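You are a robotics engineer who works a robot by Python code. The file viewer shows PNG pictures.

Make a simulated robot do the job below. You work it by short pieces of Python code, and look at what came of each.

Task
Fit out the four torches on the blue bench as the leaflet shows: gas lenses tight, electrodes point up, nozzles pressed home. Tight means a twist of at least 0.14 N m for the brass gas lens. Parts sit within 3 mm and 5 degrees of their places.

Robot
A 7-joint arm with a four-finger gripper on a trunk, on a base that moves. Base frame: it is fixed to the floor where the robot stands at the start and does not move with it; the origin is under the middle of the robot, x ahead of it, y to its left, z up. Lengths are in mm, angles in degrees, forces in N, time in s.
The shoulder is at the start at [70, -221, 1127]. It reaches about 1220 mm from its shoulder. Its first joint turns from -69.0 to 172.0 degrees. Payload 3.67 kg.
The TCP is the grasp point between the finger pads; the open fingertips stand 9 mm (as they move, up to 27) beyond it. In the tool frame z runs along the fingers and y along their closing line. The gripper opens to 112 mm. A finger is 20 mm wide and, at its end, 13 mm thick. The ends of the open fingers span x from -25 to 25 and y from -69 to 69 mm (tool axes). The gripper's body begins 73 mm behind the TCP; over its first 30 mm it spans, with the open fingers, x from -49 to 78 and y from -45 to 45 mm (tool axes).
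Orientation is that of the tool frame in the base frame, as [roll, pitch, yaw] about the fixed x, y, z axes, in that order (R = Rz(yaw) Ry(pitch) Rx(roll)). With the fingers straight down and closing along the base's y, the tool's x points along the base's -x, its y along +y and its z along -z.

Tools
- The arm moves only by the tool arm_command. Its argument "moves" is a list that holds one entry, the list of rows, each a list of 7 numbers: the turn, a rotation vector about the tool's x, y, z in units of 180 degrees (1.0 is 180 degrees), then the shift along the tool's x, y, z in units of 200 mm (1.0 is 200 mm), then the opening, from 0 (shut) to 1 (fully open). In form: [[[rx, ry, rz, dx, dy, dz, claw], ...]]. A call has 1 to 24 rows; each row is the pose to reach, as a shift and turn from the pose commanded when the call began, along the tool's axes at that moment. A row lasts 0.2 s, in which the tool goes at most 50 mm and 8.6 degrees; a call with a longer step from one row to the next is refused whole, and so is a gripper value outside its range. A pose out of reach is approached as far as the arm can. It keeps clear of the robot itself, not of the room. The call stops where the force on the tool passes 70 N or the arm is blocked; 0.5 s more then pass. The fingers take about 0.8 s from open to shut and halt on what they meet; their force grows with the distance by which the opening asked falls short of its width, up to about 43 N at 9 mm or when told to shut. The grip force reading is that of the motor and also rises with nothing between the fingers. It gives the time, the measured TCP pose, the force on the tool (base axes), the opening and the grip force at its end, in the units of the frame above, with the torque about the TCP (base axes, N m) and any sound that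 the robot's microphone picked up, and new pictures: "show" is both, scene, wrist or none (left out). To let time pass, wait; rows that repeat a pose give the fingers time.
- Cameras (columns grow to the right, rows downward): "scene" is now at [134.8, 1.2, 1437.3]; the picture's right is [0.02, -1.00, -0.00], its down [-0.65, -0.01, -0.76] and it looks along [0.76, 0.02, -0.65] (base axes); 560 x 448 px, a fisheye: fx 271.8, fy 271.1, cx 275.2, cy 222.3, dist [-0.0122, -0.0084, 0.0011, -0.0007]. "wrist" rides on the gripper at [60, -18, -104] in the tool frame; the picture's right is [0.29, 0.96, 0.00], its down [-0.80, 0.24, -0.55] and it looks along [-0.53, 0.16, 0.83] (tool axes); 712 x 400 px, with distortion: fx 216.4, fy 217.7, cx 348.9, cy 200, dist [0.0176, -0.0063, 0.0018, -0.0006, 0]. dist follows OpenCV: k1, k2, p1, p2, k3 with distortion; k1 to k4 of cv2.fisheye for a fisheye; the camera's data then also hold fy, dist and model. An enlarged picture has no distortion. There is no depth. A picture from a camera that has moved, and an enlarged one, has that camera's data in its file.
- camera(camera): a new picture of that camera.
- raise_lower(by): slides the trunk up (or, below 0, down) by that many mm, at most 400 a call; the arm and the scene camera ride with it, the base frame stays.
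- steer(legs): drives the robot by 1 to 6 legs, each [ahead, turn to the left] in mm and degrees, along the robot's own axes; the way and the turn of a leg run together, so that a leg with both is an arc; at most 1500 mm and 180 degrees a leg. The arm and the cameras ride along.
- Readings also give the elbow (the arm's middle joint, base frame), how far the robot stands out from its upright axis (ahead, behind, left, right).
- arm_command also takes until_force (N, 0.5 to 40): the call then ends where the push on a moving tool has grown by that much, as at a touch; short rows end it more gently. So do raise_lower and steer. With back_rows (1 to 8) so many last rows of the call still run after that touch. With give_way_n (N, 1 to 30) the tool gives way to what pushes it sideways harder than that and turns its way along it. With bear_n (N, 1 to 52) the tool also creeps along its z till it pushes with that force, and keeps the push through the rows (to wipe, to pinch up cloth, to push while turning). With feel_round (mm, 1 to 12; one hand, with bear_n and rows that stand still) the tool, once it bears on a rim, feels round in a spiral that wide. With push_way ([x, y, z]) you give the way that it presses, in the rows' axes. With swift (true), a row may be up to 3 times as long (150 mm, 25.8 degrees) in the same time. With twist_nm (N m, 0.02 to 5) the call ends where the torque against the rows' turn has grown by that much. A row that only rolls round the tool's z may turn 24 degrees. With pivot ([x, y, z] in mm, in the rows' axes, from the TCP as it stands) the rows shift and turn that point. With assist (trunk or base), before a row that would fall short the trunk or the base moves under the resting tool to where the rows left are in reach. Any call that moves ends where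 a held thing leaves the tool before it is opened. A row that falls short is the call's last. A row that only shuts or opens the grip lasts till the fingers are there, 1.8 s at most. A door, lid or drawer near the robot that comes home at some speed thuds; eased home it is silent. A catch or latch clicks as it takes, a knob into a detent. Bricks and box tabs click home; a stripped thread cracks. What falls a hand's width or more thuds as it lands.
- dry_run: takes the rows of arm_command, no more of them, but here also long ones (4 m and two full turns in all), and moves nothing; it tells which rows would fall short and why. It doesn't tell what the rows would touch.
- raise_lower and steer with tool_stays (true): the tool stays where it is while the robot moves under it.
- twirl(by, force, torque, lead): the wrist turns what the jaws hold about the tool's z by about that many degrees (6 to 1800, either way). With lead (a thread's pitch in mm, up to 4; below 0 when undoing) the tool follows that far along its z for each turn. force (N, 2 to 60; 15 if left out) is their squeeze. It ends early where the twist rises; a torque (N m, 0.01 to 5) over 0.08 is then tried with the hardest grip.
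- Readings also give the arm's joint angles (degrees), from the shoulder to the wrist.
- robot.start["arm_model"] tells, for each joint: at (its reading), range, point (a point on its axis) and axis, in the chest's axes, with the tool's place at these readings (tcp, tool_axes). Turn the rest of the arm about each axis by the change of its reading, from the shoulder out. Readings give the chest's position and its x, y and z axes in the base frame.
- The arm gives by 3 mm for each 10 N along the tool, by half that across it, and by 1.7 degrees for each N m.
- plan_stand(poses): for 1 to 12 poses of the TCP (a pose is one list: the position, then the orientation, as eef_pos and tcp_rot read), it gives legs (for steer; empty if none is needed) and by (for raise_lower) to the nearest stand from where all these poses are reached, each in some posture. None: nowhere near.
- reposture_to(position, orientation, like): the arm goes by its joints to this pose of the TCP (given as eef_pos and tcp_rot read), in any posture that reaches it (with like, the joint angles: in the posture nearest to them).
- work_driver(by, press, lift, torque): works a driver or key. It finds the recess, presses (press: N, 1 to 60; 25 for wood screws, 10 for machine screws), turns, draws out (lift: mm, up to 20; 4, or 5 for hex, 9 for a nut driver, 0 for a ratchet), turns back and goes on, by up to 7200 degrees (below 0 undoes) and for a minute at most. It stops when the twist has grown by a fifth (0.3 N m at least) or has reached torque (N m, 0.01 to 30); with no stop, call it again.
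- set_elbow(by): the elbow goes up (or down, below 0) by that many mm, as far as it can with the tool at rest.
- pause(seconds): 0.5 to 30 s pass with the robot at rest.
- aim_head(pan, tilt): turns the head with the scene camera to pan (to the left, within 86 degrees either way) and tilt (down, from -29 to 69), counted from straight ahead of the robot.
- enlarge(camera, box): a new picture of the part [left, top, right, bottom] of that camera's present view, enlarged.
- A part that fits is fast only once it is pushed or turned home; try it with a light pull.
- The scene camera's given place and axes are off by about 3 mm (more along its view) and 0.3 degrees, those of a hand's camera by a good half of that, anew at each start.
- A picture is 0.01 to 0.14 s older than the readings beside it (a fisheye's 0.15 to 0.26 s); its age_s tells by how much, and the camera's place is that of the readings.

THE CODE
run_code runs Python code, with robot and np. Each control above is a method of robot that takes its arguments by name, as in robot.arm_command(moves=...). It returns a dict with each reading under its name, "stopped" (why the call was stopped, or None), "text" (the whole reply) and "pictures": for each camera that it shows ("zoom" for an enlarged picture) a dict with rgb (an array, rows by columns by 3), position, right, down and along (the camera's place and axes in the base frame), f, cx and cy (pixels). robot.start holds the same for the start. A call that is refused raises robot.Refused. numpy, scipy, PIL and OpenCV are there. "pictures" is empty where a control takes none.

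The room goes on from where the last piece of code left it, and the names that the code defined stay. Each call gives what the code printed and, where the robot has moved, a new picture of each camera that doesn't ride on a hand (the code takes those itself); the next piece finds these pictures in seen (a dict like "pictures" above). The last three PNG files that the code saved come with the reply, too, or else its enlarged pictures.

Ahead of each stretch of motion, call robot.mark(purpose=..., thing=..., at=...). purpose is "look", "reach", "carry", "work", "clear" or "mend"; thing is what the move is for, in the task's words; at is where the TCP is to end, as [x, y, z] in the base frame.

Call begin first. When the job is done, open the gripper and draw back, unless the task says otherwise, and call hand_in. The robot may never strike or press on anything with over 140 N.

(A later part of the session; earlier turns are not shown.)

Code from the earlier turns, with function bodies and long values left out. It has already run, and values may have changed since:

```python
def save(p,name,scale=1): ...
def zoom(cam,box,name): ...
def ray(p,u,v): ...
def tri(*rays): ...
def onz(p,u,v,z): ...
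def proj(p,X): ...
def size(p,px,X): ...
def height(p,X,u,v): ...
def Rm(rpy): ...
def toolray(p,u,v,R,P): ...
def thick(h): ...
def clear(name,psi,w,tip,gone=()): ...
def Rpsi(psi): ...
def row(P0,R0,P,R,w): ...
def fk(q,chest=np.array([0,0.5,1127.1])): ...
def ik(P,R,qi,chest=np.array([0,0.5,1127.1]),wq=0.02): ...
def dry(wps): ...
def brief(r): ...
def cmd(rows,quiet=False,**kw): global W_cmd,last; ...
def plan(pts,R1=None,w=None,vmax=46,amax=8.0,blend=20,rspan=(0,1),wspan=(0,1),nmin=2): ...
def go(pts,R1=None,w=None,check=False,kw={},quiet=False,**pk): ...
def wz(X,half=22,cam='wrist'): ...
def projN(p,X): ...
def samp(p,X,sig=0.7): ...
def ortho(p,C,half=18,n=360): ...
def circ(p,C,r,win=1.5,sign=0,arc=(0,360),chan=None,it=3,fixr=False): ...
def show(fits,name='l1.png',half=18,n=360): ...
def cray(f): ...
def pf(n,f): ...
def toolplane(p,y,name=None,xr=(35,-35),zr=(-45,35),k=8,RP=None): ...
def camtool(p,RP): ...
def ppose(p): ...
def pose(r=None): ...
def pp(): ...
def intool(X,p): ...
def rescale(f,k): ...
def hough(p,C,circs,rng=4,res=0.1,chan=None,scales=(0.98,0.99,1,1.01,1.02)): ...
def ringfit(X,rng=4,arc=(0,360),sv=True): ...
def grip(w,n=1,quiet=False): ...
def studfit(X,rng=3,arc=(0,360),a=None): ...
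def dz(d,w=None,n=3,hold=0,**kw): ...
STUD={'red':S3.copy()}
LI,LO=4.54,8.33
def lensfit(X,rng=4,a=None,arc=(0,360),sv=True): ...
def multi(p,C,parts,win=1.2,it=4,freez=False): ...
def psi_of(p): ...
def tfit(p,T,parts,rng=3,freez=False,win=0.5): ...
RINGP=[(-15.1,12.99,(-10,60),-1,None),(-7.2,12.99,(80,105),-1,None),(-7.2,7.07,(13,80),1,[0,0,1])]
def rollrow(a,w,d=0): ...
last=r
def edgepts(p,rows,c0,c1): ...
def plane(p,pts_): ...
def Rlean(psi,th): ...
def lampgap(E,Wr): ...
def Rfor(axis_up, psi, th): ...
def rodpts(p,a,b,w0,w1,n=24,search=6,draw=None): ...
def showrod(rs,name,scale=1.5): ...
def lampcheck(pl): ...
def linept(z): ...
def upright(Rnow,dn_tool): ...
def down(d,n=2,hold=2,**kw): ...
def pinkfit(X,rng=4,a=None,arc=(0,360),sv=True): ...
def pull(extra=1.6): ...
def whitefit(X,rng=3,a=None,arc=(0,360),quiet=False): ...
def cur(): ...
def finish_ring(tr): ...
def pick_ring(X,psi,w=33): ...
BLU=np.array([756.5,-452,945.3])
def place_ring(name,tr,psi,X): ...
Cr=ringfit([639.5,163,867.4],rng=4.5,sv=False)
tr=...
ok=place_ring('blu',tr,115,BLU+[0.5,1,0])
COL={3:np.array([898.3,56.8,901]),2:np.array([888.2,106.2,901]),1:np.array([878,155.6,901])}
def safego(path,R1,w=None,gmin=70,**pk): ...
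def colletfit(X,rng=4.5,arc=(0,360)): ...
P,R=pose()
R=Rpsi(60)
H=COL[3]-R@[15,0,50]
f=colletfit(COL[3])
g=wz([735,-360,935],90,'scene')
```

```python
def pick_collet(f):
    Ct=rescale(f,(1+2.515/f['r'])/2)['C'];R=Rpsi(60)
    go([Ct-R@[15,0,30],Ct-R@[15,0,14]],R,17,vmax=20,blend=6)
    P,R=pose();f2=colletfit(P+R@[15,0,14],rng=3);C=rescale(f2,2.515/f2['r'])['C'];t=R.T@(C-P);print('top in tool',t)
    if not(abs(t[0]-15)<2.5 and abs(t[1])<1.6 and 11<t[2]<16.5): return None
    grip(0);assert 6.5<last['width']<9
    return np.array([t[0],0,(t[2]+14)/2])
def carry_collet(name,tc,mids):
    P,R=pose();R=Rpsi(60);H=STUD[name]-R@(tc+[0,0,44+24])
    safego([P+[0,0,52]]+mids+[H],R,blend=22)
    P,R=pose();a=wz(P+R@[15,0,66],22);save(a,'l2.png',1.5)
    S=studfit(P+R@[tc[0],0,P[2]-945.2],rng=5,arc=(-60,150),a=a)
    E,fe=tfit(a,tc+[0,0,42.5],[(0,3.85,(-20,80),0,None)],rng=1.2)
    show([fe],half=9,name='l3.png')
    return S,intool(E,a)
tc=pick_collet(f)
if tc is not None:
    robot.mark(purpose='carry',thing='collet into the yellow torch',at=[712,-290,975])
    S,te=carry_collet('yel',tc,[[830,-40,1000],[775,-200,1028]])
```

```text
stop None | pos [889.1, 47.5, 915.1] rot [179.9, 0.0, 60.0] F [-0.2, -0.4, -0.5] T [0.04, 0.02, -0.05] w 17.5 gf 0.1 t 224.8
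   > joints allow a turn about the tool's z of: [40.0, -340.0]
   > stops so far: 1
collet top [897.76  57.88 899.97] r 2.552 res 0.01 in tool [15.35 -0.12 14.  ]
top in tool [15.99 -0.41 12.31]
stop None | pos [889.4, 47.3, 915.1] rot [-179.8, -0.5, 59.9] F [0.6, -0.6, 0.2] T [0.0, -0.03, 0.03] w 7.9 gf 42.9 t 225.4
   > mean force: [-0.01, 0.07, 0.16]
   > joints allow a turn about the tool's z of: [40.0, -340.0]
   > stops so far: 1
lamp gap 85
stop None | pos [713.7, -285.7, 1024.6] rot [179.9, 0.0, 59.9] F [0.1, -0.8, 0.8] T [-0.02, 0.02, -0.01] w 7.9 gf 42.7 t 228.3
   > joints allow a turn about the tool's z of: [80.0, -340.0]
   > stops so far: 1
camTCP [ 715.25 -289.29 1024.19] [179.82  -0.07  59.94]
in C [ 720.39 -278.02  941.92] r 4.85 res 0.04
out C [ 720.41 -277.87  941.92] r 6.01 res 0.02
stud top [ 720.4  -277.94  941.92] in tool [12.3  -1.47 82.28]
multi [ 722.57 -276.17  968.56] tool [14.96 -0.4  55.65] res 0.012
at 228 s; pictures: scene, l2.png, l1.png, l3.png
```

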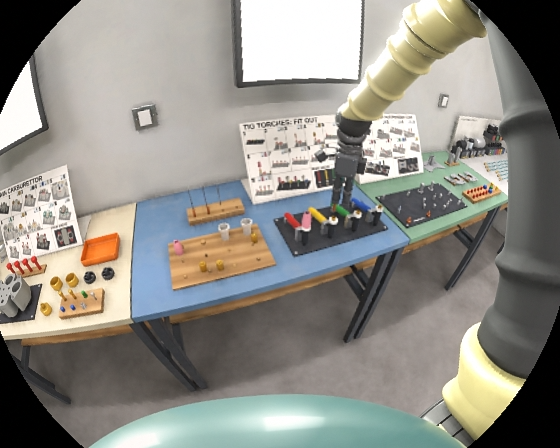

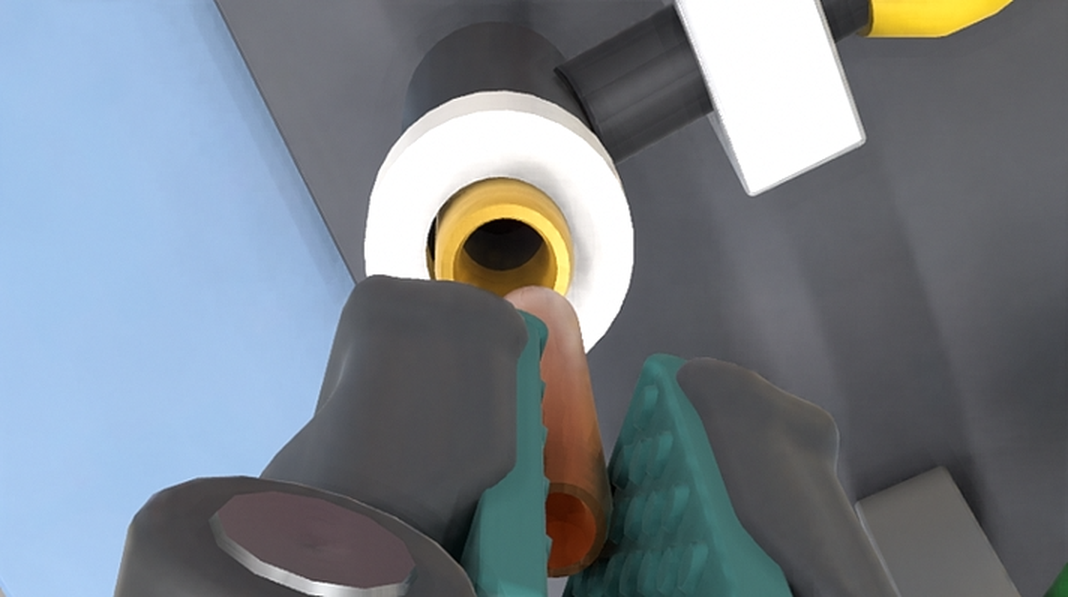

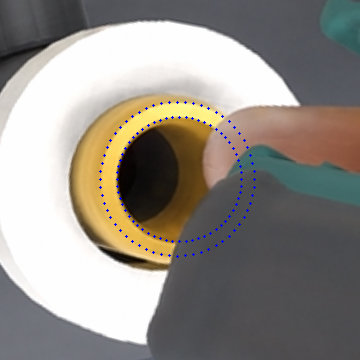

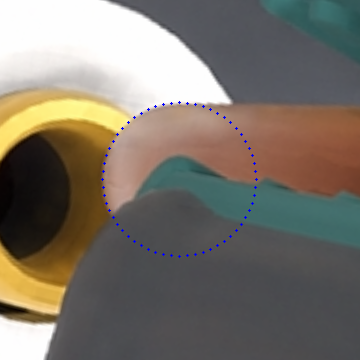

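```python
SP=[(0,4.86,(-70,85),0,None),(0,6.0,(-70,85),0,None)]
def studxy(rng=5,T=None):
    P,R=pose();T=np.array([15,0,P[2]-945.2]) if T is None else T
    a=wz(P+R@T,16)
    S,fs=tfit(a,T,[(0,4.86,(-70,85),1,[0,1,0]),(-7.2,7.07,(-50,60),1,[0,0,1])],rng=rng)
    S,fs=tfit(a,intool(S,a),SP[:1],rng=0.5)
    show([fs],half=14);return S
def insert_collet(te,S):
    R=Rpsi(60);pe=np.array([te[0],-0.15,te[2]+1.5])
    r=go([S-R@pe+[0,0,6],S-R@pe-[0,0,27]],R,vmax=7,blend=2,kw=dict(until_force=4))
    P,R=pose();d=S[2]-(P+R@pe)[2];print('depth',d)
    if d<20: return d
    r=cmd([[0,0,0,0,0,0,0]]*6,bear_n=6,give_way_n=1.5)
    P,R=pose();d=S[2]-(P+R@pe)[2];print('depth',d)
    save(wz(P+R@[15,0,30],20),'l2.png',1.5);return d
S=studxy();d=insert_collet(te,S)
```

```text
multi [ 720.35 -277.29  945.22] tool [12.85 -1.83 78.98] res 0.117
multi [ 720.43 -277.19  945.22] tool [12.97 -1.82 78.98] res 0.055
stop None | pos [711.6, -288.8, 977.1] rot [179.9, -0.3, 60.0] F [0.4, 1.1, -0.4] T [0.03, -0.02, 0.02] w 7.9 gf 42.6 t 230.7
   > joints allow a turn about the tool's z of: [80.0, -340.0]
   > stops so far: 1
depth 25.843297894586726
stop None | pos [712.8, -287.7, 973.7] rot [179.8, -0.3, 60.0] F [0.6, 0.4, 7.1] T [0.06, -0.06, 0.01] w 7.9 gf 43.1 t 232.2
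   > mean force: [0.66, 0.79, 3.78]
   > joints allow a turn about the tool's z of: [80.0, -340.0]
   > stops so far: 1
depth 27.7429084028023
at 232 s; pictures: scene, l1.png, l2.png
```

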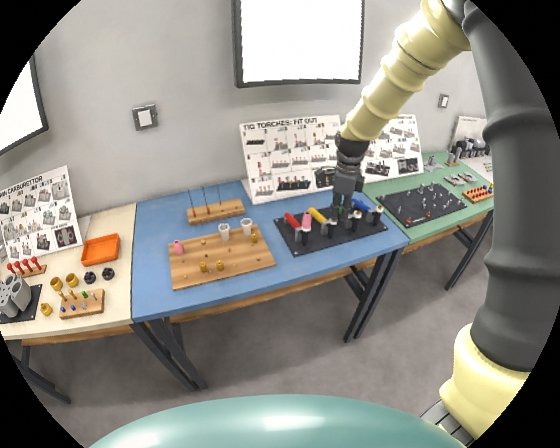

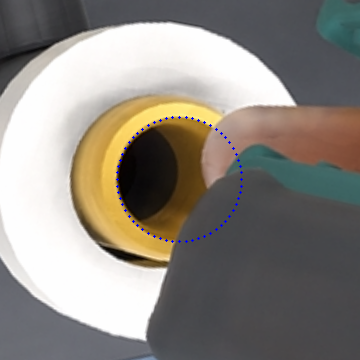

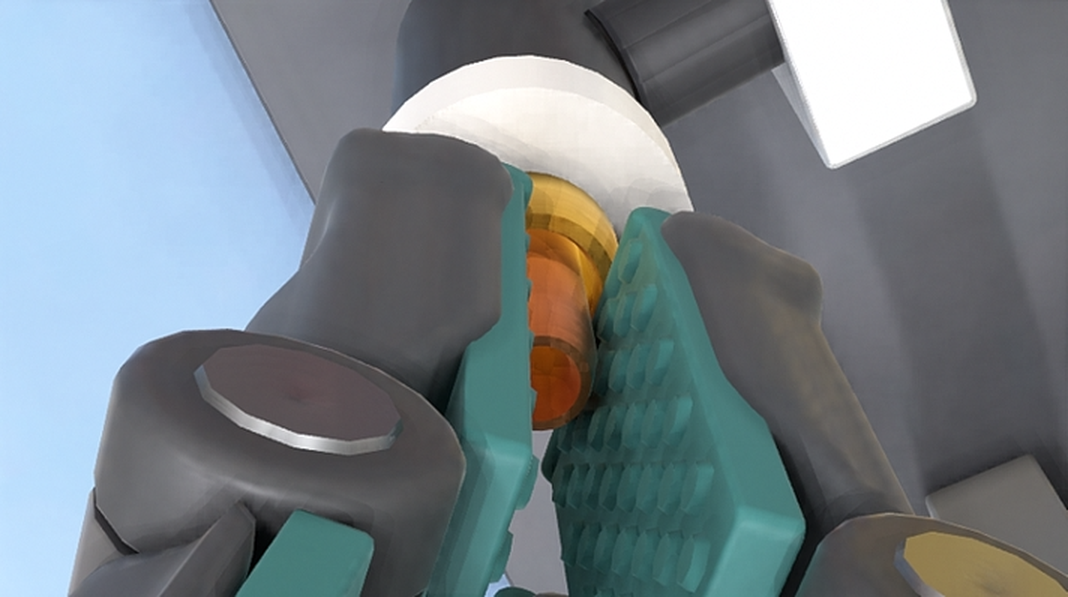

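```python
robot.mark(purpose='clear',thing='collet in the yellow torch',at=[712,-289,1012])
grip(17,quiet=True)
robot.mark(purpose='reach',thing='collet for the green torch',at=[881,93,915])
P,R=pose();R=Rpsi(60);H=COL[2]-R@[15,0,52]
r=safego([P+[0,0,38],[775,-225,1012],[825,0,980],H],R,20,blend=22,wspan=(0.2,0.8))
f=colletfit(COL[2])
g=wz([720,-276,945],30,'scene');save(g,'l3.png',1)
```

```text
lamp gap 106
stop None | pos [881.5, 95.2, 951.9] rot [-179.8, -0.1, 59.6] F [0.4, 0.0, -0.4] T [0.05, 0.01, 0.01] w 19.5 gf 0.1 t 237.0
   > joints allow a turn about the tool's z of: [20.0, -340.0]
   > stops so far: 1
camTCP [879.67  91.5  951.91] [-179.95    0.12   59.61]
collet top [886.19 106.23 901.  ] r 2.515 res 0.02 in tool [16.11 -1.78 50.88]
at 237 s; pictures: scene, l1.png, l2.png, l3.png
```

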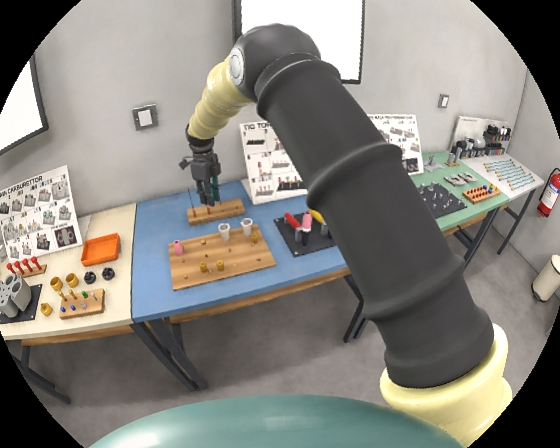

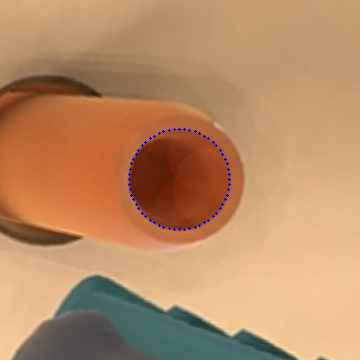

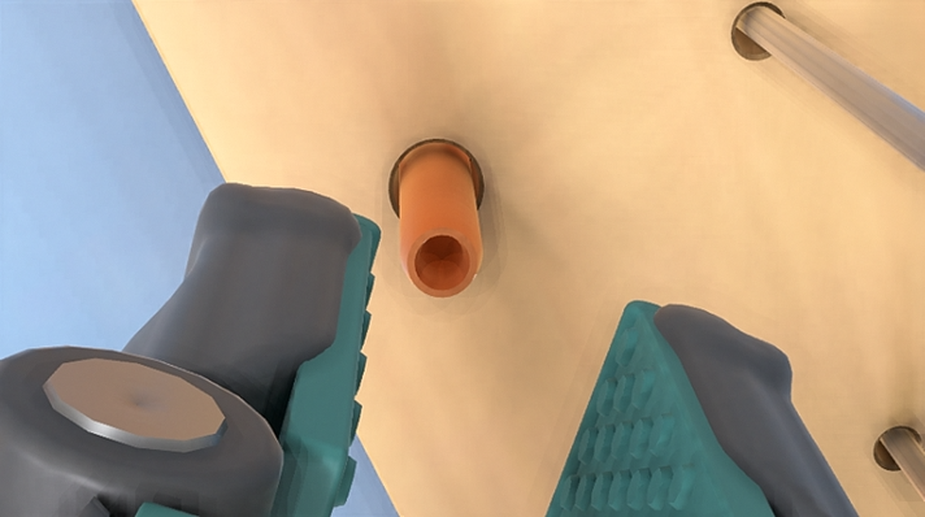

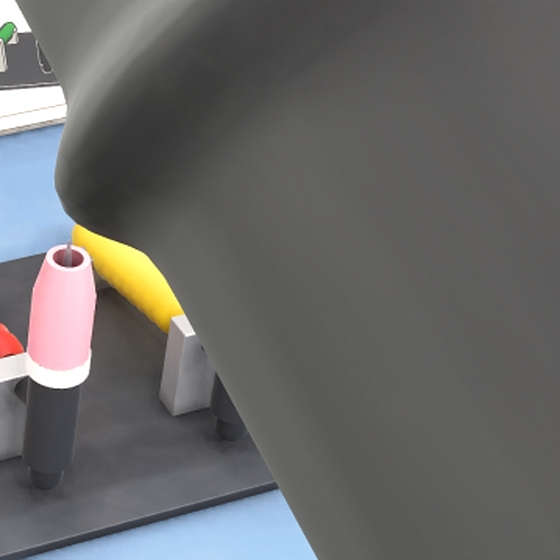

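```python
def carry_collet(name,tc,mids):
    P,R=pose();R=Rpsi(60);H=STUD[name]-R@(tc+[3,0,44+25])
    safego([P+[0,0,52]]+mids+[H],R,blend=22)
    P,R=pose();a=wz(P+R@[15,0,66],22);save(a,'l2.png',1.5)
    E,fe=tfit(a,tc+[0,0,42.5],[(0,3.85,(-20,80),0,None)],rng=1.2)
    show([fe],half=9,name='l3.png')
    S=studxy(rng=5.5,T=np.array([17,0,P[2]-945.2]))
    return S,intool(E,a)
tc=pick_collet(f)
if tc is not None:
    robot.mark(purpose='carry',thing='collet into the green torch',at=[731,-376,975])
    S,te=carry_collet('grn',tc,[[822,0,1000],[780,-200,1028]])
```

```text
stop None | pos [880.4, 96.5, 915.8] rot [-179.9, -0.1, 59.9] F [0.5, 0.0, -0.6] T [0.01, 0.0, -0.03] w 17.6 gf 0.1 t 238.3
   > joints allow a turn about the tool's z of: [30.0, -340.0]
   > stops so far: 1
collet top [887.52 107.23 900.96] r 2.497 res 0.01 in tool [14.04 -0.34 14.  ]
top in tool [13.71 -0.2  14.85]
stop None | pos [879.3, 97.3, 915.5] rot [-179.9, -0.1, 59.9] F [0.7, -0.5, 1.0] T [-0.02, 0.02, 0.01] w 7.9 gf 42.5 t 238.8
   > mean force: [-0.44, -0.16, -0.02]
   > joints allow a turn about the tool's z of: [30.0, -340.0]
   > stops so far: 1
lamp gap 93
stop None | pos [734.5, -375.9, 1026.2] rot [-179.8, -0.1, 60.0] F [0.3, -0.3, 0.0] T [-0.02, 0.0, -0.01] w 7.9 gf 42.9 t 242.1
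   > joints allow a turn about the tool's z of: [90.0, -330.0]
   > stops so far: 1
camTCP [ 734.46 -378.96 1026.16] [-179.96   -0.02   59.94]
multi [ 741.77 -367.05  969.24] tool [13.94  0.4  56.92] res 0.011
multi [ 738.07 -365.25  945.21] tool [13.64 -3.69 80.96] res 0.023
multi [ 737.91 -365.82  945.21] tool [13.06 -3.55 80.96] res 0.046
at 242 s; pictures: scene, l2.png, l3.png, l1.png
```

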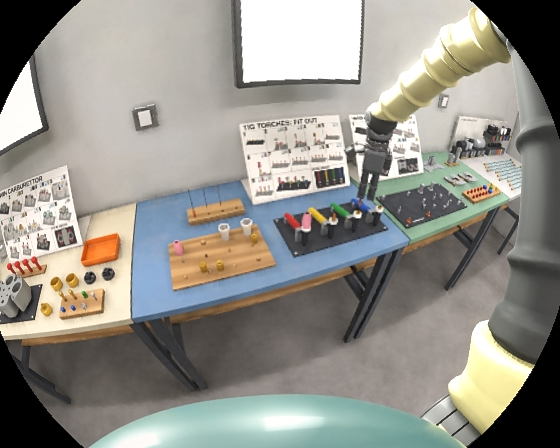

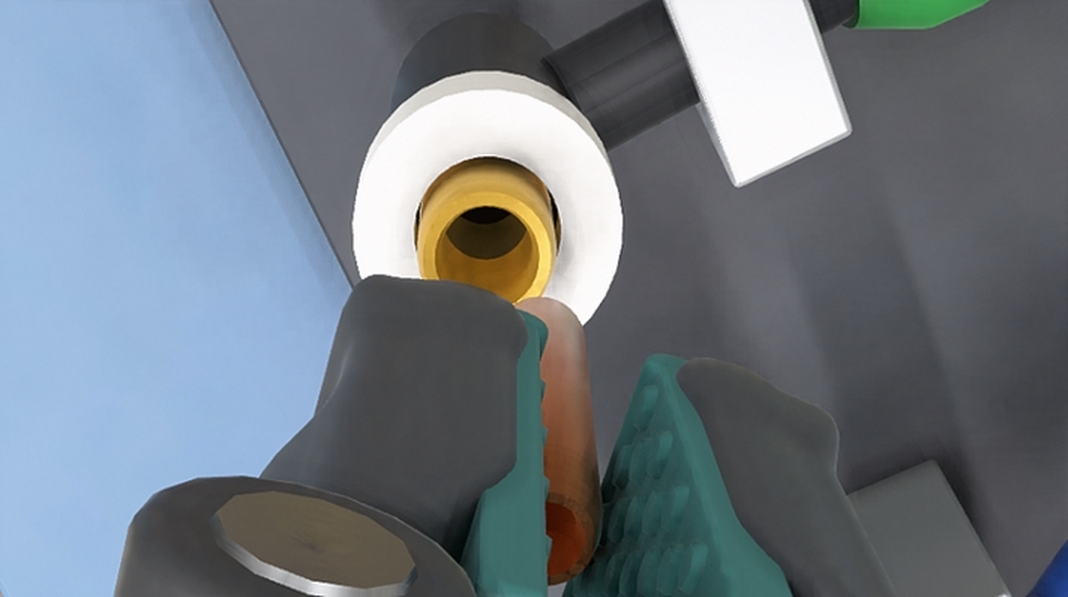

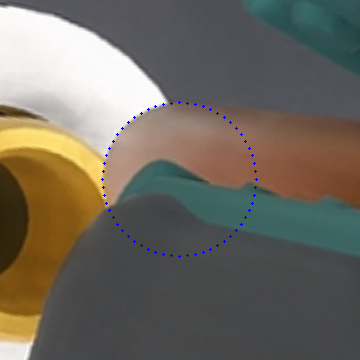

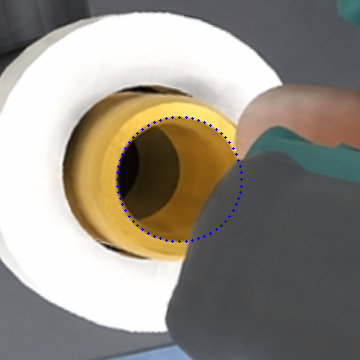

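```python
def insert_collet(te,S):
    R=Rpsi(60);pe=np.array([te[0],te[1]*0.4,te[2]+1.5])
    go([S-R@pe+[0,0,12],S-R@pe+[0,0,4]],R,vmax=14,blend=4,quiet=True)
    P,R=pose();gap=(4+(P[2]-pe[2]-945.2))/2;T=pe+[0,0,gap];a=wz(P+R@T,16)
    S,fs=tfit(a,T,[(0,4.86,(-25,95),0,None)],rng=1.0);show([fs],half=14);e=(intool(S,a)-pe)[:2];print('offset',e)
    if np.linalg.norm(e)>1.3: return None
    R=Rpsi(60)
    r=go([S-R@pe+[0,0,1],S-R@pe-[0,0,27]],R,vmax=7,blend=1,kw=dict(until_force=4))
    P,R=pose();d=S[2]-(P+R@pe)[2];print('depth',d)
    if d<20: return d
    r=cmd([[0,0,0,0,0,0,0]]*6,bear_n=6,give_way_n=1.5)
    P,R=pose();d=S[2]-(P+R@pe)[2];print('depth',d)
    save(wz(P+R@[15,0,30],20),'l2.png',1.5);return d
d=insert_collet(te,S)
```

```text
multi [ 736.99 -364.03  945.87] tool [13.98 -0.06 63.1 ] res 0.055
offset [ 0.03 -0.22]
stop stopped in row 6: the force on the tool changed by as much as was asked; the commanded pose now lies on the row's line, as far along as the tool got | pos [730.3, -374.5, 988.5] rot [-179.8, -0.2, 60.5] F [-0.4, 1.4, -0.4] T [0.05, 0.02, 0.03] w 7.9 gf 42.5 t 244.9
   > joints allow a turn about the tool's z of: [100.0, -330.0]
   > stops so far: 1
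   > stopped in row 6: the force on the tool changed by as much as was asked; the commanded pose now lies on the row's line, as far along as the tool got
depth 15.773437106875463
at 245 s; pictures: scene, l1.png
```

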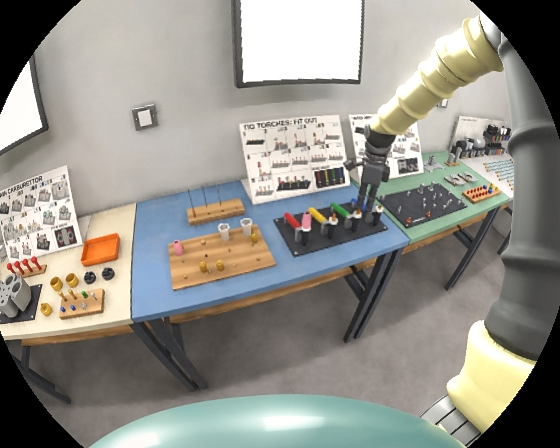

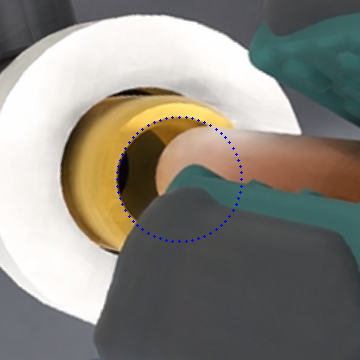

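```python
pe=np.array([te[0],te[1]*0.4,te[2]+1.5])
r=cmd([[0,0,0,0,0,0,0]]*11,bear_n=5,give_way_n=1.2)
P,R=pose();print('depth',945.3-(P+R@pe)[2]);pp()
save(wz(P+R@[15,0,30],20),'l2.png',1.5)
```

```text
stop None | pos [731.1, -375.2, 974.9] rot [179.7, -0.6, 60.4] F [1.0, 0.7, 4.5] T [0.12, -0.01, 0.0] w 7.9 gf 43.0 t 247.2
   > mean force: [0.74, 0.4, 1.09]
   > joints allow a turn about the tool's z of: [100.0, -330.0]
   > stops so far: 1
depth 28.320919052154863
camTCP [ 731.06 -376.01  975.3 ] [179.64  -0.41  60.41]
at 247 s; pictures: scene, l2.png
```

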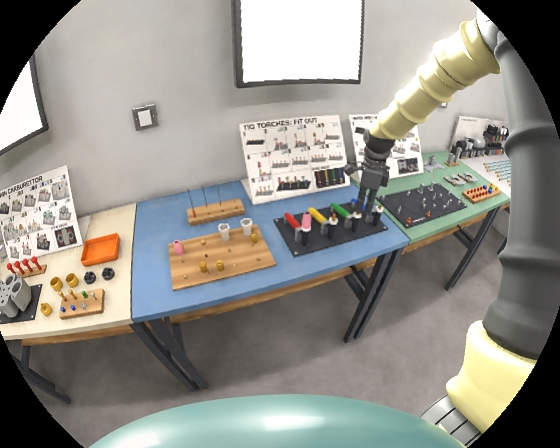

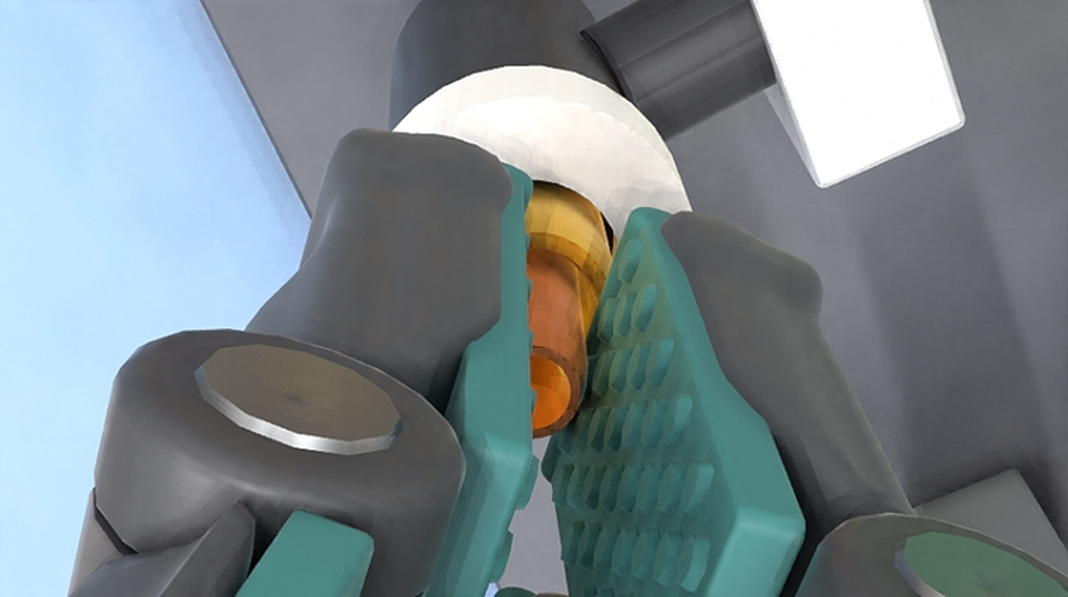

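```python
robot.mark(purpose='clear',thing='collet in the green torch',at=[731,-376,1012])
grip(17,quiet=True)
robot.mark(purpose='reach',thing='collet for the blue torch',at=[870.5,142.6,915])
P,R=pose();R=Rpsi(60);H=COL[1]-R@[15,0,52]
r=safego([P+[0,0,38],[780,-225,1012],[818,45,980],H],R,20,blend=22,wspan=(0.2,0.8))
f=colletfit(COL[1]+[-1,0,0])
```

```text
lamp gap 111
stop None | pos [872.1, 146.4, 947.7] rot [180.0, 0.3, 59.9] F [-0.1, 0.3, -0.7] T [-0.01, -0.01, 0.02] w 19.7 gf 0.0 t 251.7
   > joints allow a turn about the tool's z of: [10.0, -350.0]
   > stops so far: 1
camTCP [872.23 143.7  949.56] [179.8    0.37  59.98]
collet top [876.91 154.61 901.  ] r 2.545 res 0.01 in tool [12.1  -1.57 48.48]
at 252 s; pictures: scene, l1.png, l2.png
```

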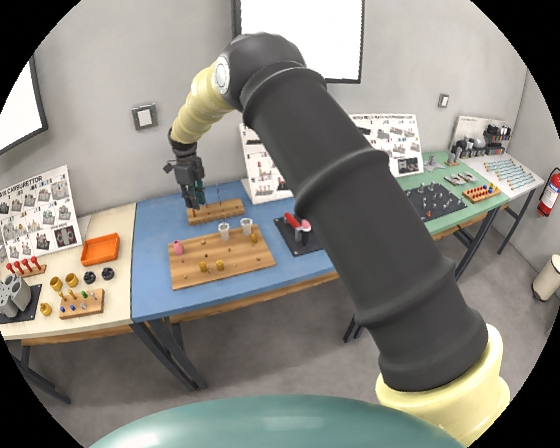

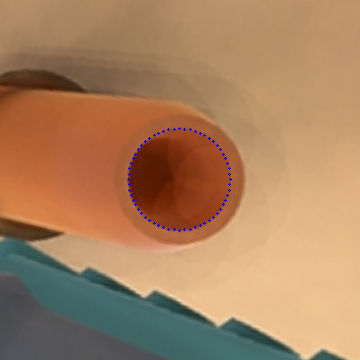

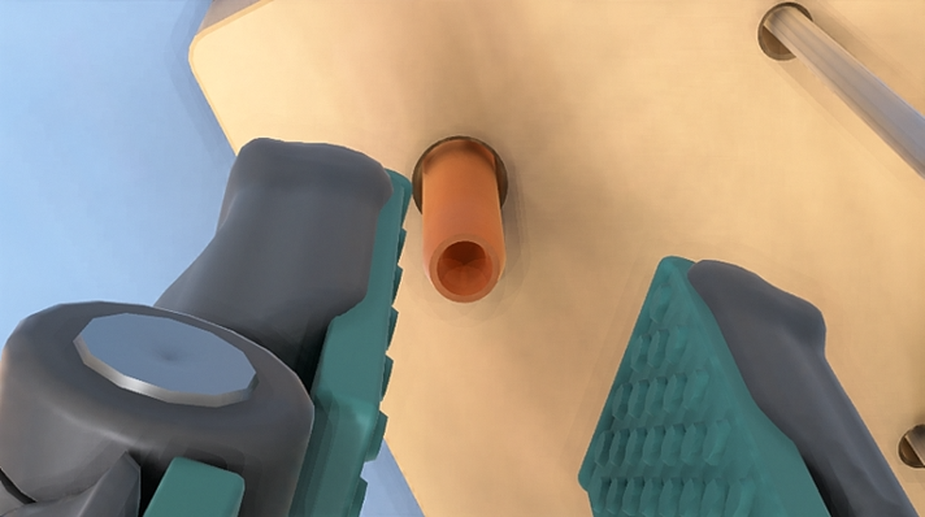

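```python
tc=pick_collet(f)
if tc is not None:
    robot.mark(purpose='carry',thing='collet into the blue torch',at=[749,-464,975])
    STUD['blu']=np.array([753,-452,945.2])
    S,te=carry_collet('blu',tc,[[815,45,1000],[785,-200,1028]])
    STUD['blu']=np.array([756.8,-451,945.2])
```

```text
stop None | pos [870.0, 143.5, 915.0] rot [-179.8, -0.3, 60.0] F [-0.2, 0.5, 0.1] T [0.0, 0.03, 0.0] w 17.2 gf 0.2 t 252.9
   > joints allow a turn about the tool's z of: [20.0, -350.0]
   > stops so far: 1
collet top [875.61 155.93 901.21] r 2.513 res 0.01 in tool [16.09 -0.65 14.  ]
top in tool [16.07 -0.64 14.08]
stop None | pos [867.6, 143.0, 915.2] rot [-179.8, -0.3, 60.0] F [0.1, 0.7, 0.4] T [-0.03, -0.01, 0.01] w 7.9 gf 42.9 t 253.8
   > mean force: [0.14, 0.34, -0.08]
   > joints allow a turn about the tool's z of: [20.0, -350.0]
   > stops so far: 1
lamp gap 99
stop None | pos [742.0, -467.8, 1026.1] rot [-179.8, -0.4, 60.0] F [0.4, 0.4, -0.8] T [0.0, 0.0, -0.03] w 7.9 gf 43.1 t 257.7
   > joints allow a turn about the tool's z of: [110.0, -320.0]
   > stops so far: 1
camTCP [ 740.95 -469.75 1026.44] [-179.98   -0.24   59.99]
multi [ 749.15 -455.71  969.97] tool [16.03  0.1  56.54] res 0.022
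multi [ 755.51 -451.91  945.27] tool [22.4   3.72 81.27] res 0.009
multi [ 755.89 -452.7   945.27] tool [21.9   4.44 81.26] res 0.047
at 258 s; pictures: scene, l2.png, l3.png, l1.png
```

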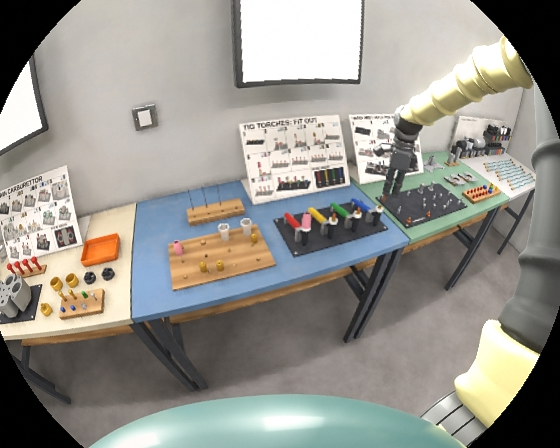

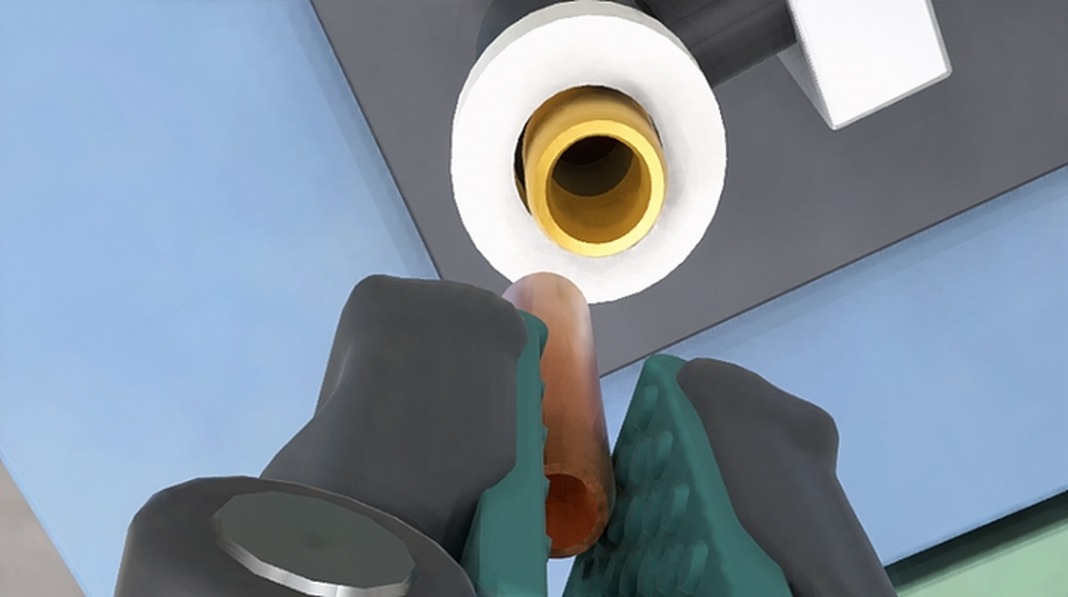

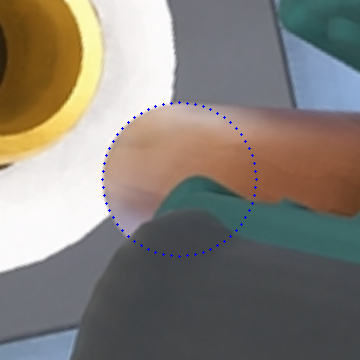

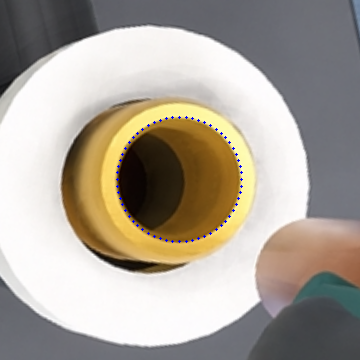

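```python
S=studfit(S,rng=1.5)
d=insert_collet(te,S)
if d is not None and 10<d<20:
    pe=np.array([te[0],te[1]*0.4,te[2]+1.5])
    r=cmd([[0,0,0,0,0,0,0]]*11,bear_n=5,give_way_n=1.2)
    P,R=pose();print('depth',945.3-(P+R@pe)[2]);pp()
    save(wz(P+R@[15,0,30],20),'l2.png',1.5)
```

```text
in C [ 755.92 -452.98  943.69] r 4.86 res 0.03
out C [ 755.94 -452.9   943.69] r 6.00 res 0.01
stud top [ 755.93 -452.94  943.69] in tool [21.71  4.6  82.84]
multi [ 756.45 -453.02  944.27] tool [15.4   0.02 61.21] res 0.048
offset [-0.63 -0.02]
stop stopped in row 5: the force on the tool changed by as much as was asked; the commanded pose now lies on the row's line, as far along as the tool got | pos [748.8, -464.4, 985.1] rot [-179.8, 0.0, 60.0] F [0.4, 1.0, -0.5] T [0.07, 0.01, -0.01] w 7.9 gf 42.8 t 260.6
   > joints allow a turn about the tool's z of: [110.0, -320.0]
   > stops so far: 1
   > stopped in row 5: the force on the tool changed by as much as was asked; the commanded pose now lies on the row's line, as far along as the tool got
depth 16.652001560486383
stop None | pos [748.3, -464.6, 975.0] rot [-179.8, -0.1, 60.0] F [-0.5, 0.5, 4.7] T [0.13, -0.03, -0.03] w 7.9 gf 42.5 t 263.0
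   > mean force: [-0.25, 1.17, 1.93]
   > joints allow a turn about the tool's z of: [120.0, -320.0]
   > stops so far: 1
depth 27.673307183227394
camTCP [ 750.3  -465.74  975.64] [-179.8    -0.09   60.05]
at 263 s; pictures: scene, l1.png, l2.png
```

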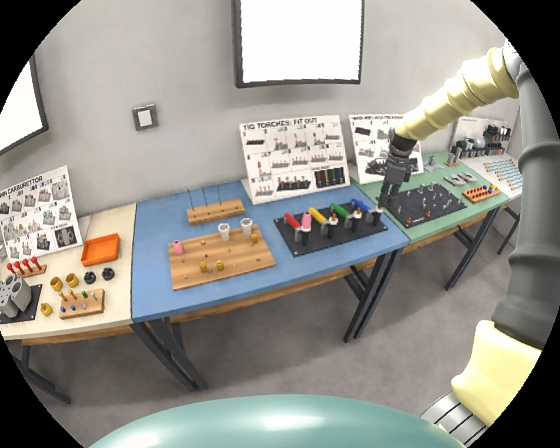

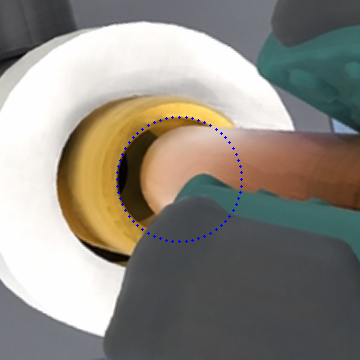

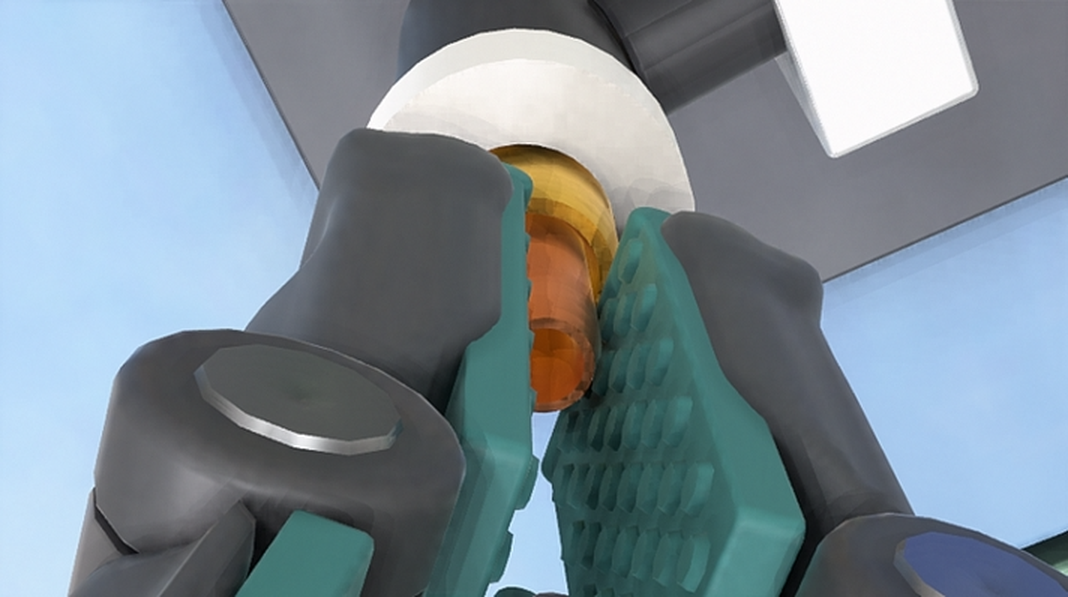

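```python
robot.mark(purpose='clear',thing='collet in the blue torch',at=[750,-465,1012])
grip(17,quiet=True)
robot.mark(purpose='reach',thing='brass gas lens for the yellow torch',at=[742,-40,897])
P,R=pose();R=Rpsi(200)
r=safego([P+[0,0,42],[765,-300,1040],[752,-130,1040],[742,-40,985],[742,-40,950]],R,28,blend=22,rspan=(0.08,0.92),wspan=(0.1,0.6))
Lt=lensfit([742,-40,887.3],rng=5.5,arc=(0,360))
g=wz([738,-364,945],95,'scene');save(g,'l3.png',1.6)
```

```text
lamp gap 159
stop None | pos [742.7, -36.7, 948.4] rot [-179.8, 0.1, -160.4] F [-0.3, -1.0, -0.2] T [0.0, 0.03, 0.01] w 27.2 gf 0.1 t 268.6
   > joints allow a turn about the tool's z of: [180.0, -220.0]
   > stops so far: 1
camTCP [740.92 -35.04 947.8 ] [-179.7     0.09 -160.49]
in C [738.28 -38.86 889.54] r 4.48 res 0.01
out C [738.5  -38.72 889.54] r 8.39 res 0.07
lens top [738.39 -38.79 889.54] in tool [ 3.73 -2.39 58.26]
at 269 s; pictures: scene, l1.png, l2.png, l3.png
```

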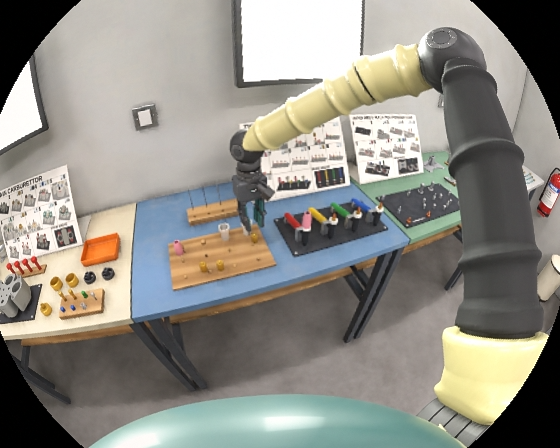

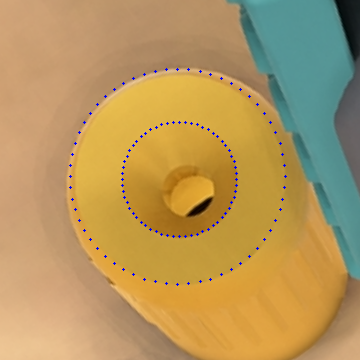

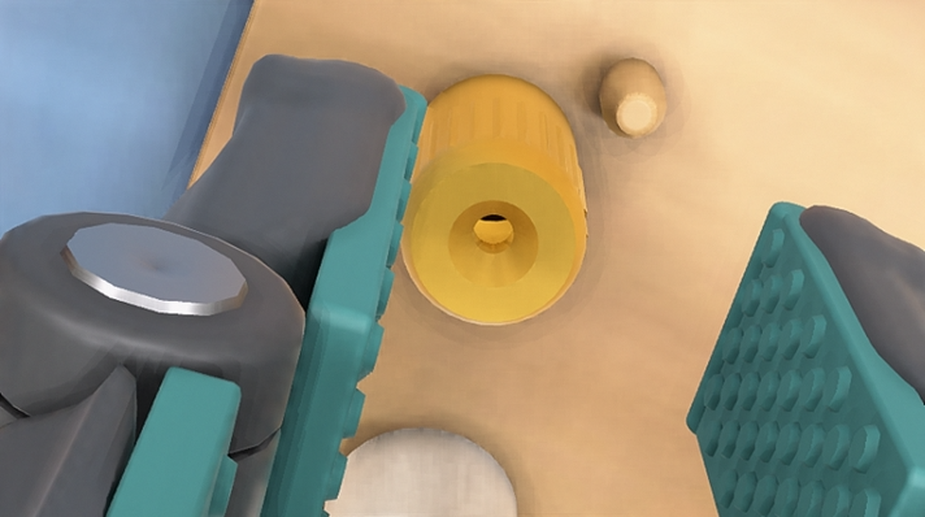

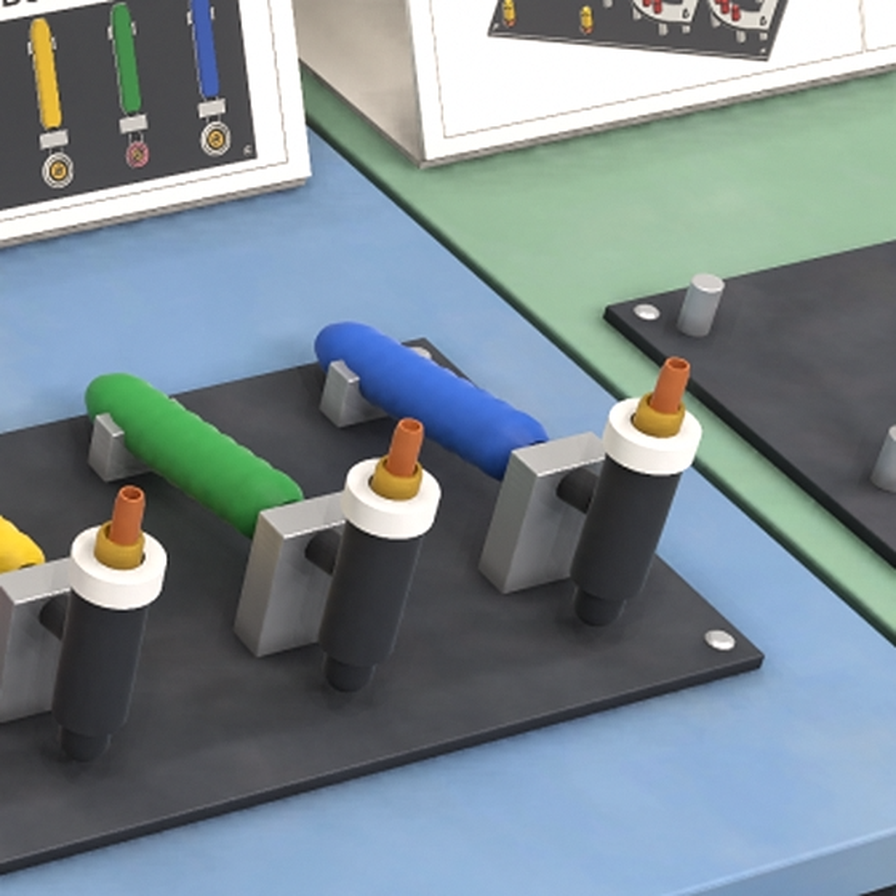

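```python
def lensfit(X,rng=4,a=None,arc=(0,360),sv=True):
    a=a or wz(X,20);C,sc=hough(a,X,[(LI,0),(LO,0)],rng,res=0.08)
    i=circ(a,C,LI*sc,0.4,0,arc=arc);o=circ(a,i['C'],LO/LI*i['r'],0.25,0,arc=arc)
    if np.linalg.norm(i['C']-o['C'])<0.1: k=(LI+LO)/(i['r']+o['r']);i=rescale(i,k);o=rescale(o,k);C=(i['C']+o['C'])/2
    else: k=LI/i['r'];i=rescale(i,k);o=rescale(o,k);C=i['C']
    print('lens top',C,'in tool',intool(C,a),'r %.2f %.2f res %.2f %.2f'%(i['r'],o['r'],i['res'],o['res']))
    show([[i,o]],half=14)
    if sv: save(a,'l2.png',1.3)
    return C
def pick_lens(Lt,psi,top=10):
    R=Rpsi(psi)
    go([Lt+[0,0,42],Lt+[0,0,top]],R,28,vmax=22,blend=8)
    P,R=pose();C=lensfit(P+R@[0,0,top],rng=3);t=R.T@(C-P)
    if not(abs(t[0])<2.2 and abs(t[1])<2.2 and abs(t[2]-top)<2.5): return None
    grip(8);P,R=pose();C=lensfit(P+R@[0,0,t[2]],rng=2);return R.T@(C-P)
def carry_lens(name,tl,mids,psi=290):
    P,R=pose();R=Rpsi(psi);H=STUD[name]-R@(tl+[3,3.5,28+44])
    safego([P+[0,0,62]]+mids+[H],R,blend=24,rspan=(0.12,1));print(last['joint angles'])
    P,R=pose();a=wz(P+R@[0,0,64],24);save(a,'l2.png',1.5);return a
Lt=lensfit(Lt,rng=1.5)
tl=pick_lens(Lt,203,12.5);print(tl)
if tl is not None:
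    STUD['yel']=np.array([719.8,-275.8,945.2]);STUD['grn']=np.array([738.2,-363.6,945.2]);STUD['blu']=np.array([756.6,-451.6,945.2])
    robot.mark(purpose='carry',thing='brass gas lens onto the yellow torch',at=[720,-276,984])
    a=carry_lens('yel',tl,[[765,-130,1030],[765,-220,1036]])
```

```text
lens top [738.92 -38.41 887.49] in tool [ 3.11 -2.2  60.31] r 4.54 8.49 res 0.01 0.07
stop None | pos [740.0, -37.5, 899.5] rot [179.8, 0.1, -156.7] F [-0.1, -0.1, 0.0] T [0.03, 0.02, 0.04] w 27.2 gf 0.0 t 269.8
   > joints allow a turn about the tool's z of: [190.0, -210.0]
   > stops so far: 1
lens top [738.31 -37.2  887.1 ] in tool [ 0.67 -0.04 11.95] r 4.54 8.33 res 0.01 0.02
stop None | pos [739.7, -38.6, 901.1] rot [179.8, 0.1, -156.6] F [-0.4, 1.1, -0.5] T [-0.03, 0.01, 0.01] w 15.1 gf 29.1 t 270.3
   > mean force: [0.09, 0.16, 0.41]
   > joints allow a turn about the tool's z of: [190.0, -210.0]
   > stops so far: 1
lens top [739.09 -37.12 887.02] in tool [ 0.5  -0.11 12.92] r 4.55 8.32 res 0.01 0.03
[ 0.5  -0.11 12.92]
lamp gap 150
stop None | pos [722.9, -273.0, 1030.1] rot [-179.9, 0.0, -70.0] F [-0.2, -0.9, -1.9] T [0.01, -0.01, 0.01] w 15.1 gf 28.3 t 273.5
   > joints allow a turn about the tool's z of: [310.0, -110.0]
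   > stops so far: 1
camTCP [ 720.05 -275.26 1031.02] [-179.95   -0.06  -69.96]
[132.4, 46.0, 46.6, 105.4, -64.9, -74.1, -65.2]
at 274 s; pictures: scene, l1.png, l2.png
```

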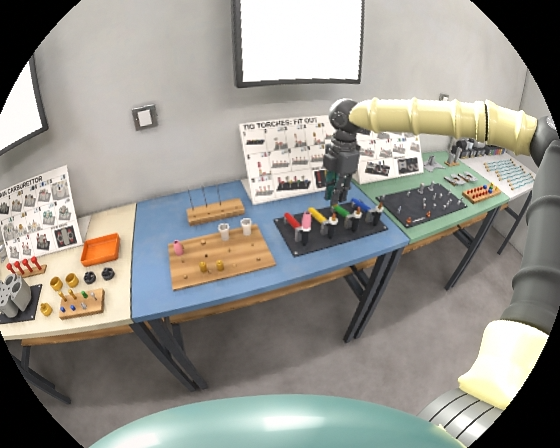

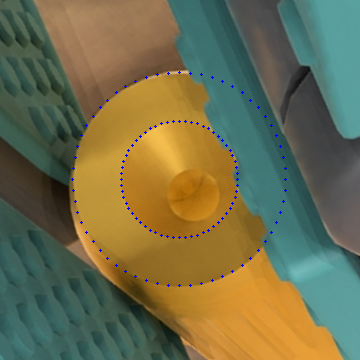

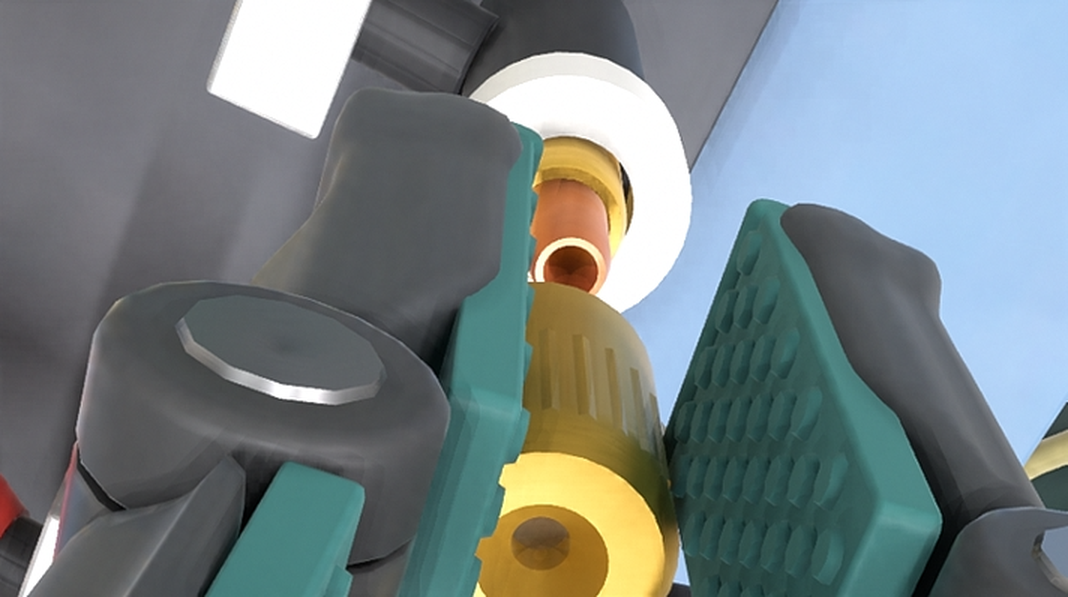

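```python
def torchfit(a,guess,rng=5):
    P,R=ppose(a);T=np.array([guess[0],guess[1],P[2]-945.2])
    Rg,f1=tfit(a,T,RINGP,rng=rng)
    Cc,f2=tfit(a,intool(Rg,a),[(16.5,2.515,(-70,90),1,None)],rng=1.3)
    S,f3=tfit(a,intool(Rg,a),[(0,4.86,(10,100),0,None),(-0.7,6.5,(85,115),1,[0,0,1])],rng=0.9)
    show([f1+f2+f3],half=18,n=650)
    return Rg,Cc,S
Rg,Cc,S=torchfit(a,(1,1))
P,R=pose();C=lensfit(P+R@tl,rng=1.5,sv=False,a=wz(P+R@tl,20));tl=R.T@(C-P)
Rg,Cc,S=torchfit(a,(1,1))
```

```text
multi [ 717.03 -276.68  945.2 ] tool [ 0.21  3.4  85.81] res 0.068
multi [ 717.75 -277.73  945.2 ] tool [ 1.44  3.08 85.82] res 0.012
multi [ 717.58 -276.31  945.2 ] tool [ 0.05  2.76 85.81] res 0.035
lens top [ 720.28 -275.63 1017.91] in tool [ 0.41 -0.08 13.1 ] r 4.53 8.34 res 0.02 0.03
multi [ 717.03 -276.68  945.2 ] tool [ 0.21  3.4  85.81] res 0.068
multi [ 717.75 -277.73  945.2 ] tool [ 1.44  3.08 85.82] res 0.012
multi [ 717.58 -276.31  945.2 ] tool [ 0.05  2.76 85.81] res 0.035
at 274 s; pictures: l1.png
```

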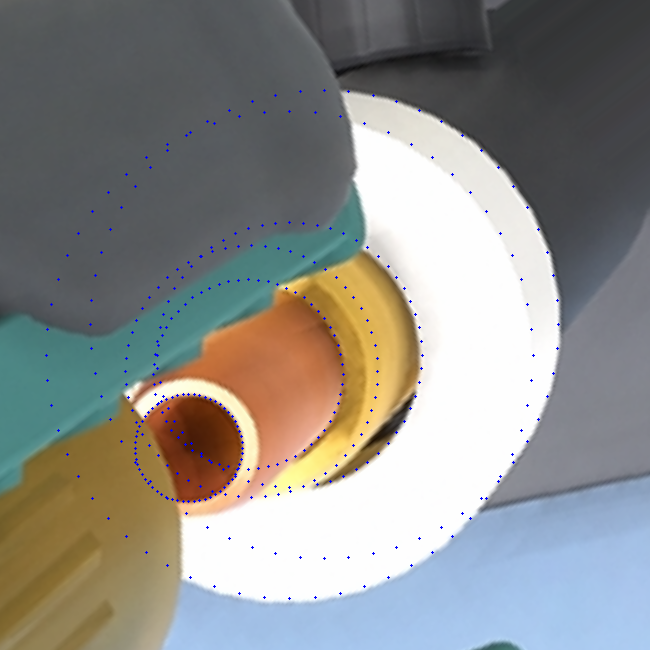

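```python
def seat_lens(tl,S,Rg,psi=290):
    R=Rpsi(psi);pl_=np.array([tl[0]*0.7,-0.1,tl[2]+28]);dS=S-Rg
    go([S-R@pl_+[0,0,30],S-R@pl_+[0,0,20]],R,vmax=14,blend=4,quiet=True)
    P,R=pose();gap=(20+P[2]-pl_[2]-945.2)/2;T=pl_+[0,0,gap];a=wz(P+R@T,20)
    R2,fs=tfit(a,T-R.T@dS,RINGP,rng=2.5);show([fs],half=18,n=500);S2=R2+dS;e=(R.T@(S2-P)-pl_)[:2];print('offset',e)
    if np.linalg.norm(e)>2: return None
    R=Rpsi(psi)
    go([S2-R@pl_+[0,0,14],S2-R@pl_-[0,0,6]],R,vmax=6,blend=2,kw=dict(until_force=4))
    P,R=pose();d=945.2-(P+R@pl_)[2];print('lens foot below stud top',d)
    save(wz(P+R@[0,0,28],20),'l2.png',1.3);return d
d=seat_lens(tl,S,Rg)
```

```text
multi [ 716.29 -276.53  945.06] tool [ 0.01  0.09 60.96] res 0.047
offset [-0.43 -0.45]
stop stopped in row 6: the force on the tool changed by as much as was asked; the commanded pose now lies on the row's line, as far along as the tool got | pos [720.5, -274.4, 982.4] rot [-180.0, 0.0, -70.1] F [-2.2, 1.7, -1.1] T [0.05, 0.03, -0.02] w 15.1 gf 28.5 t 276.8
   > joints allow a turn about the tool's z of: [310.0, -110.0]
   > stops so far: 1
   > stopped in row 6: the force on the tool changed by as much as was asked; the commanded pose now lies on the row's line, as far along as the tool got
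lens foot below stud top 3.215573815682774
at 277 s; pictures: scene, l1.png, l2.png
```

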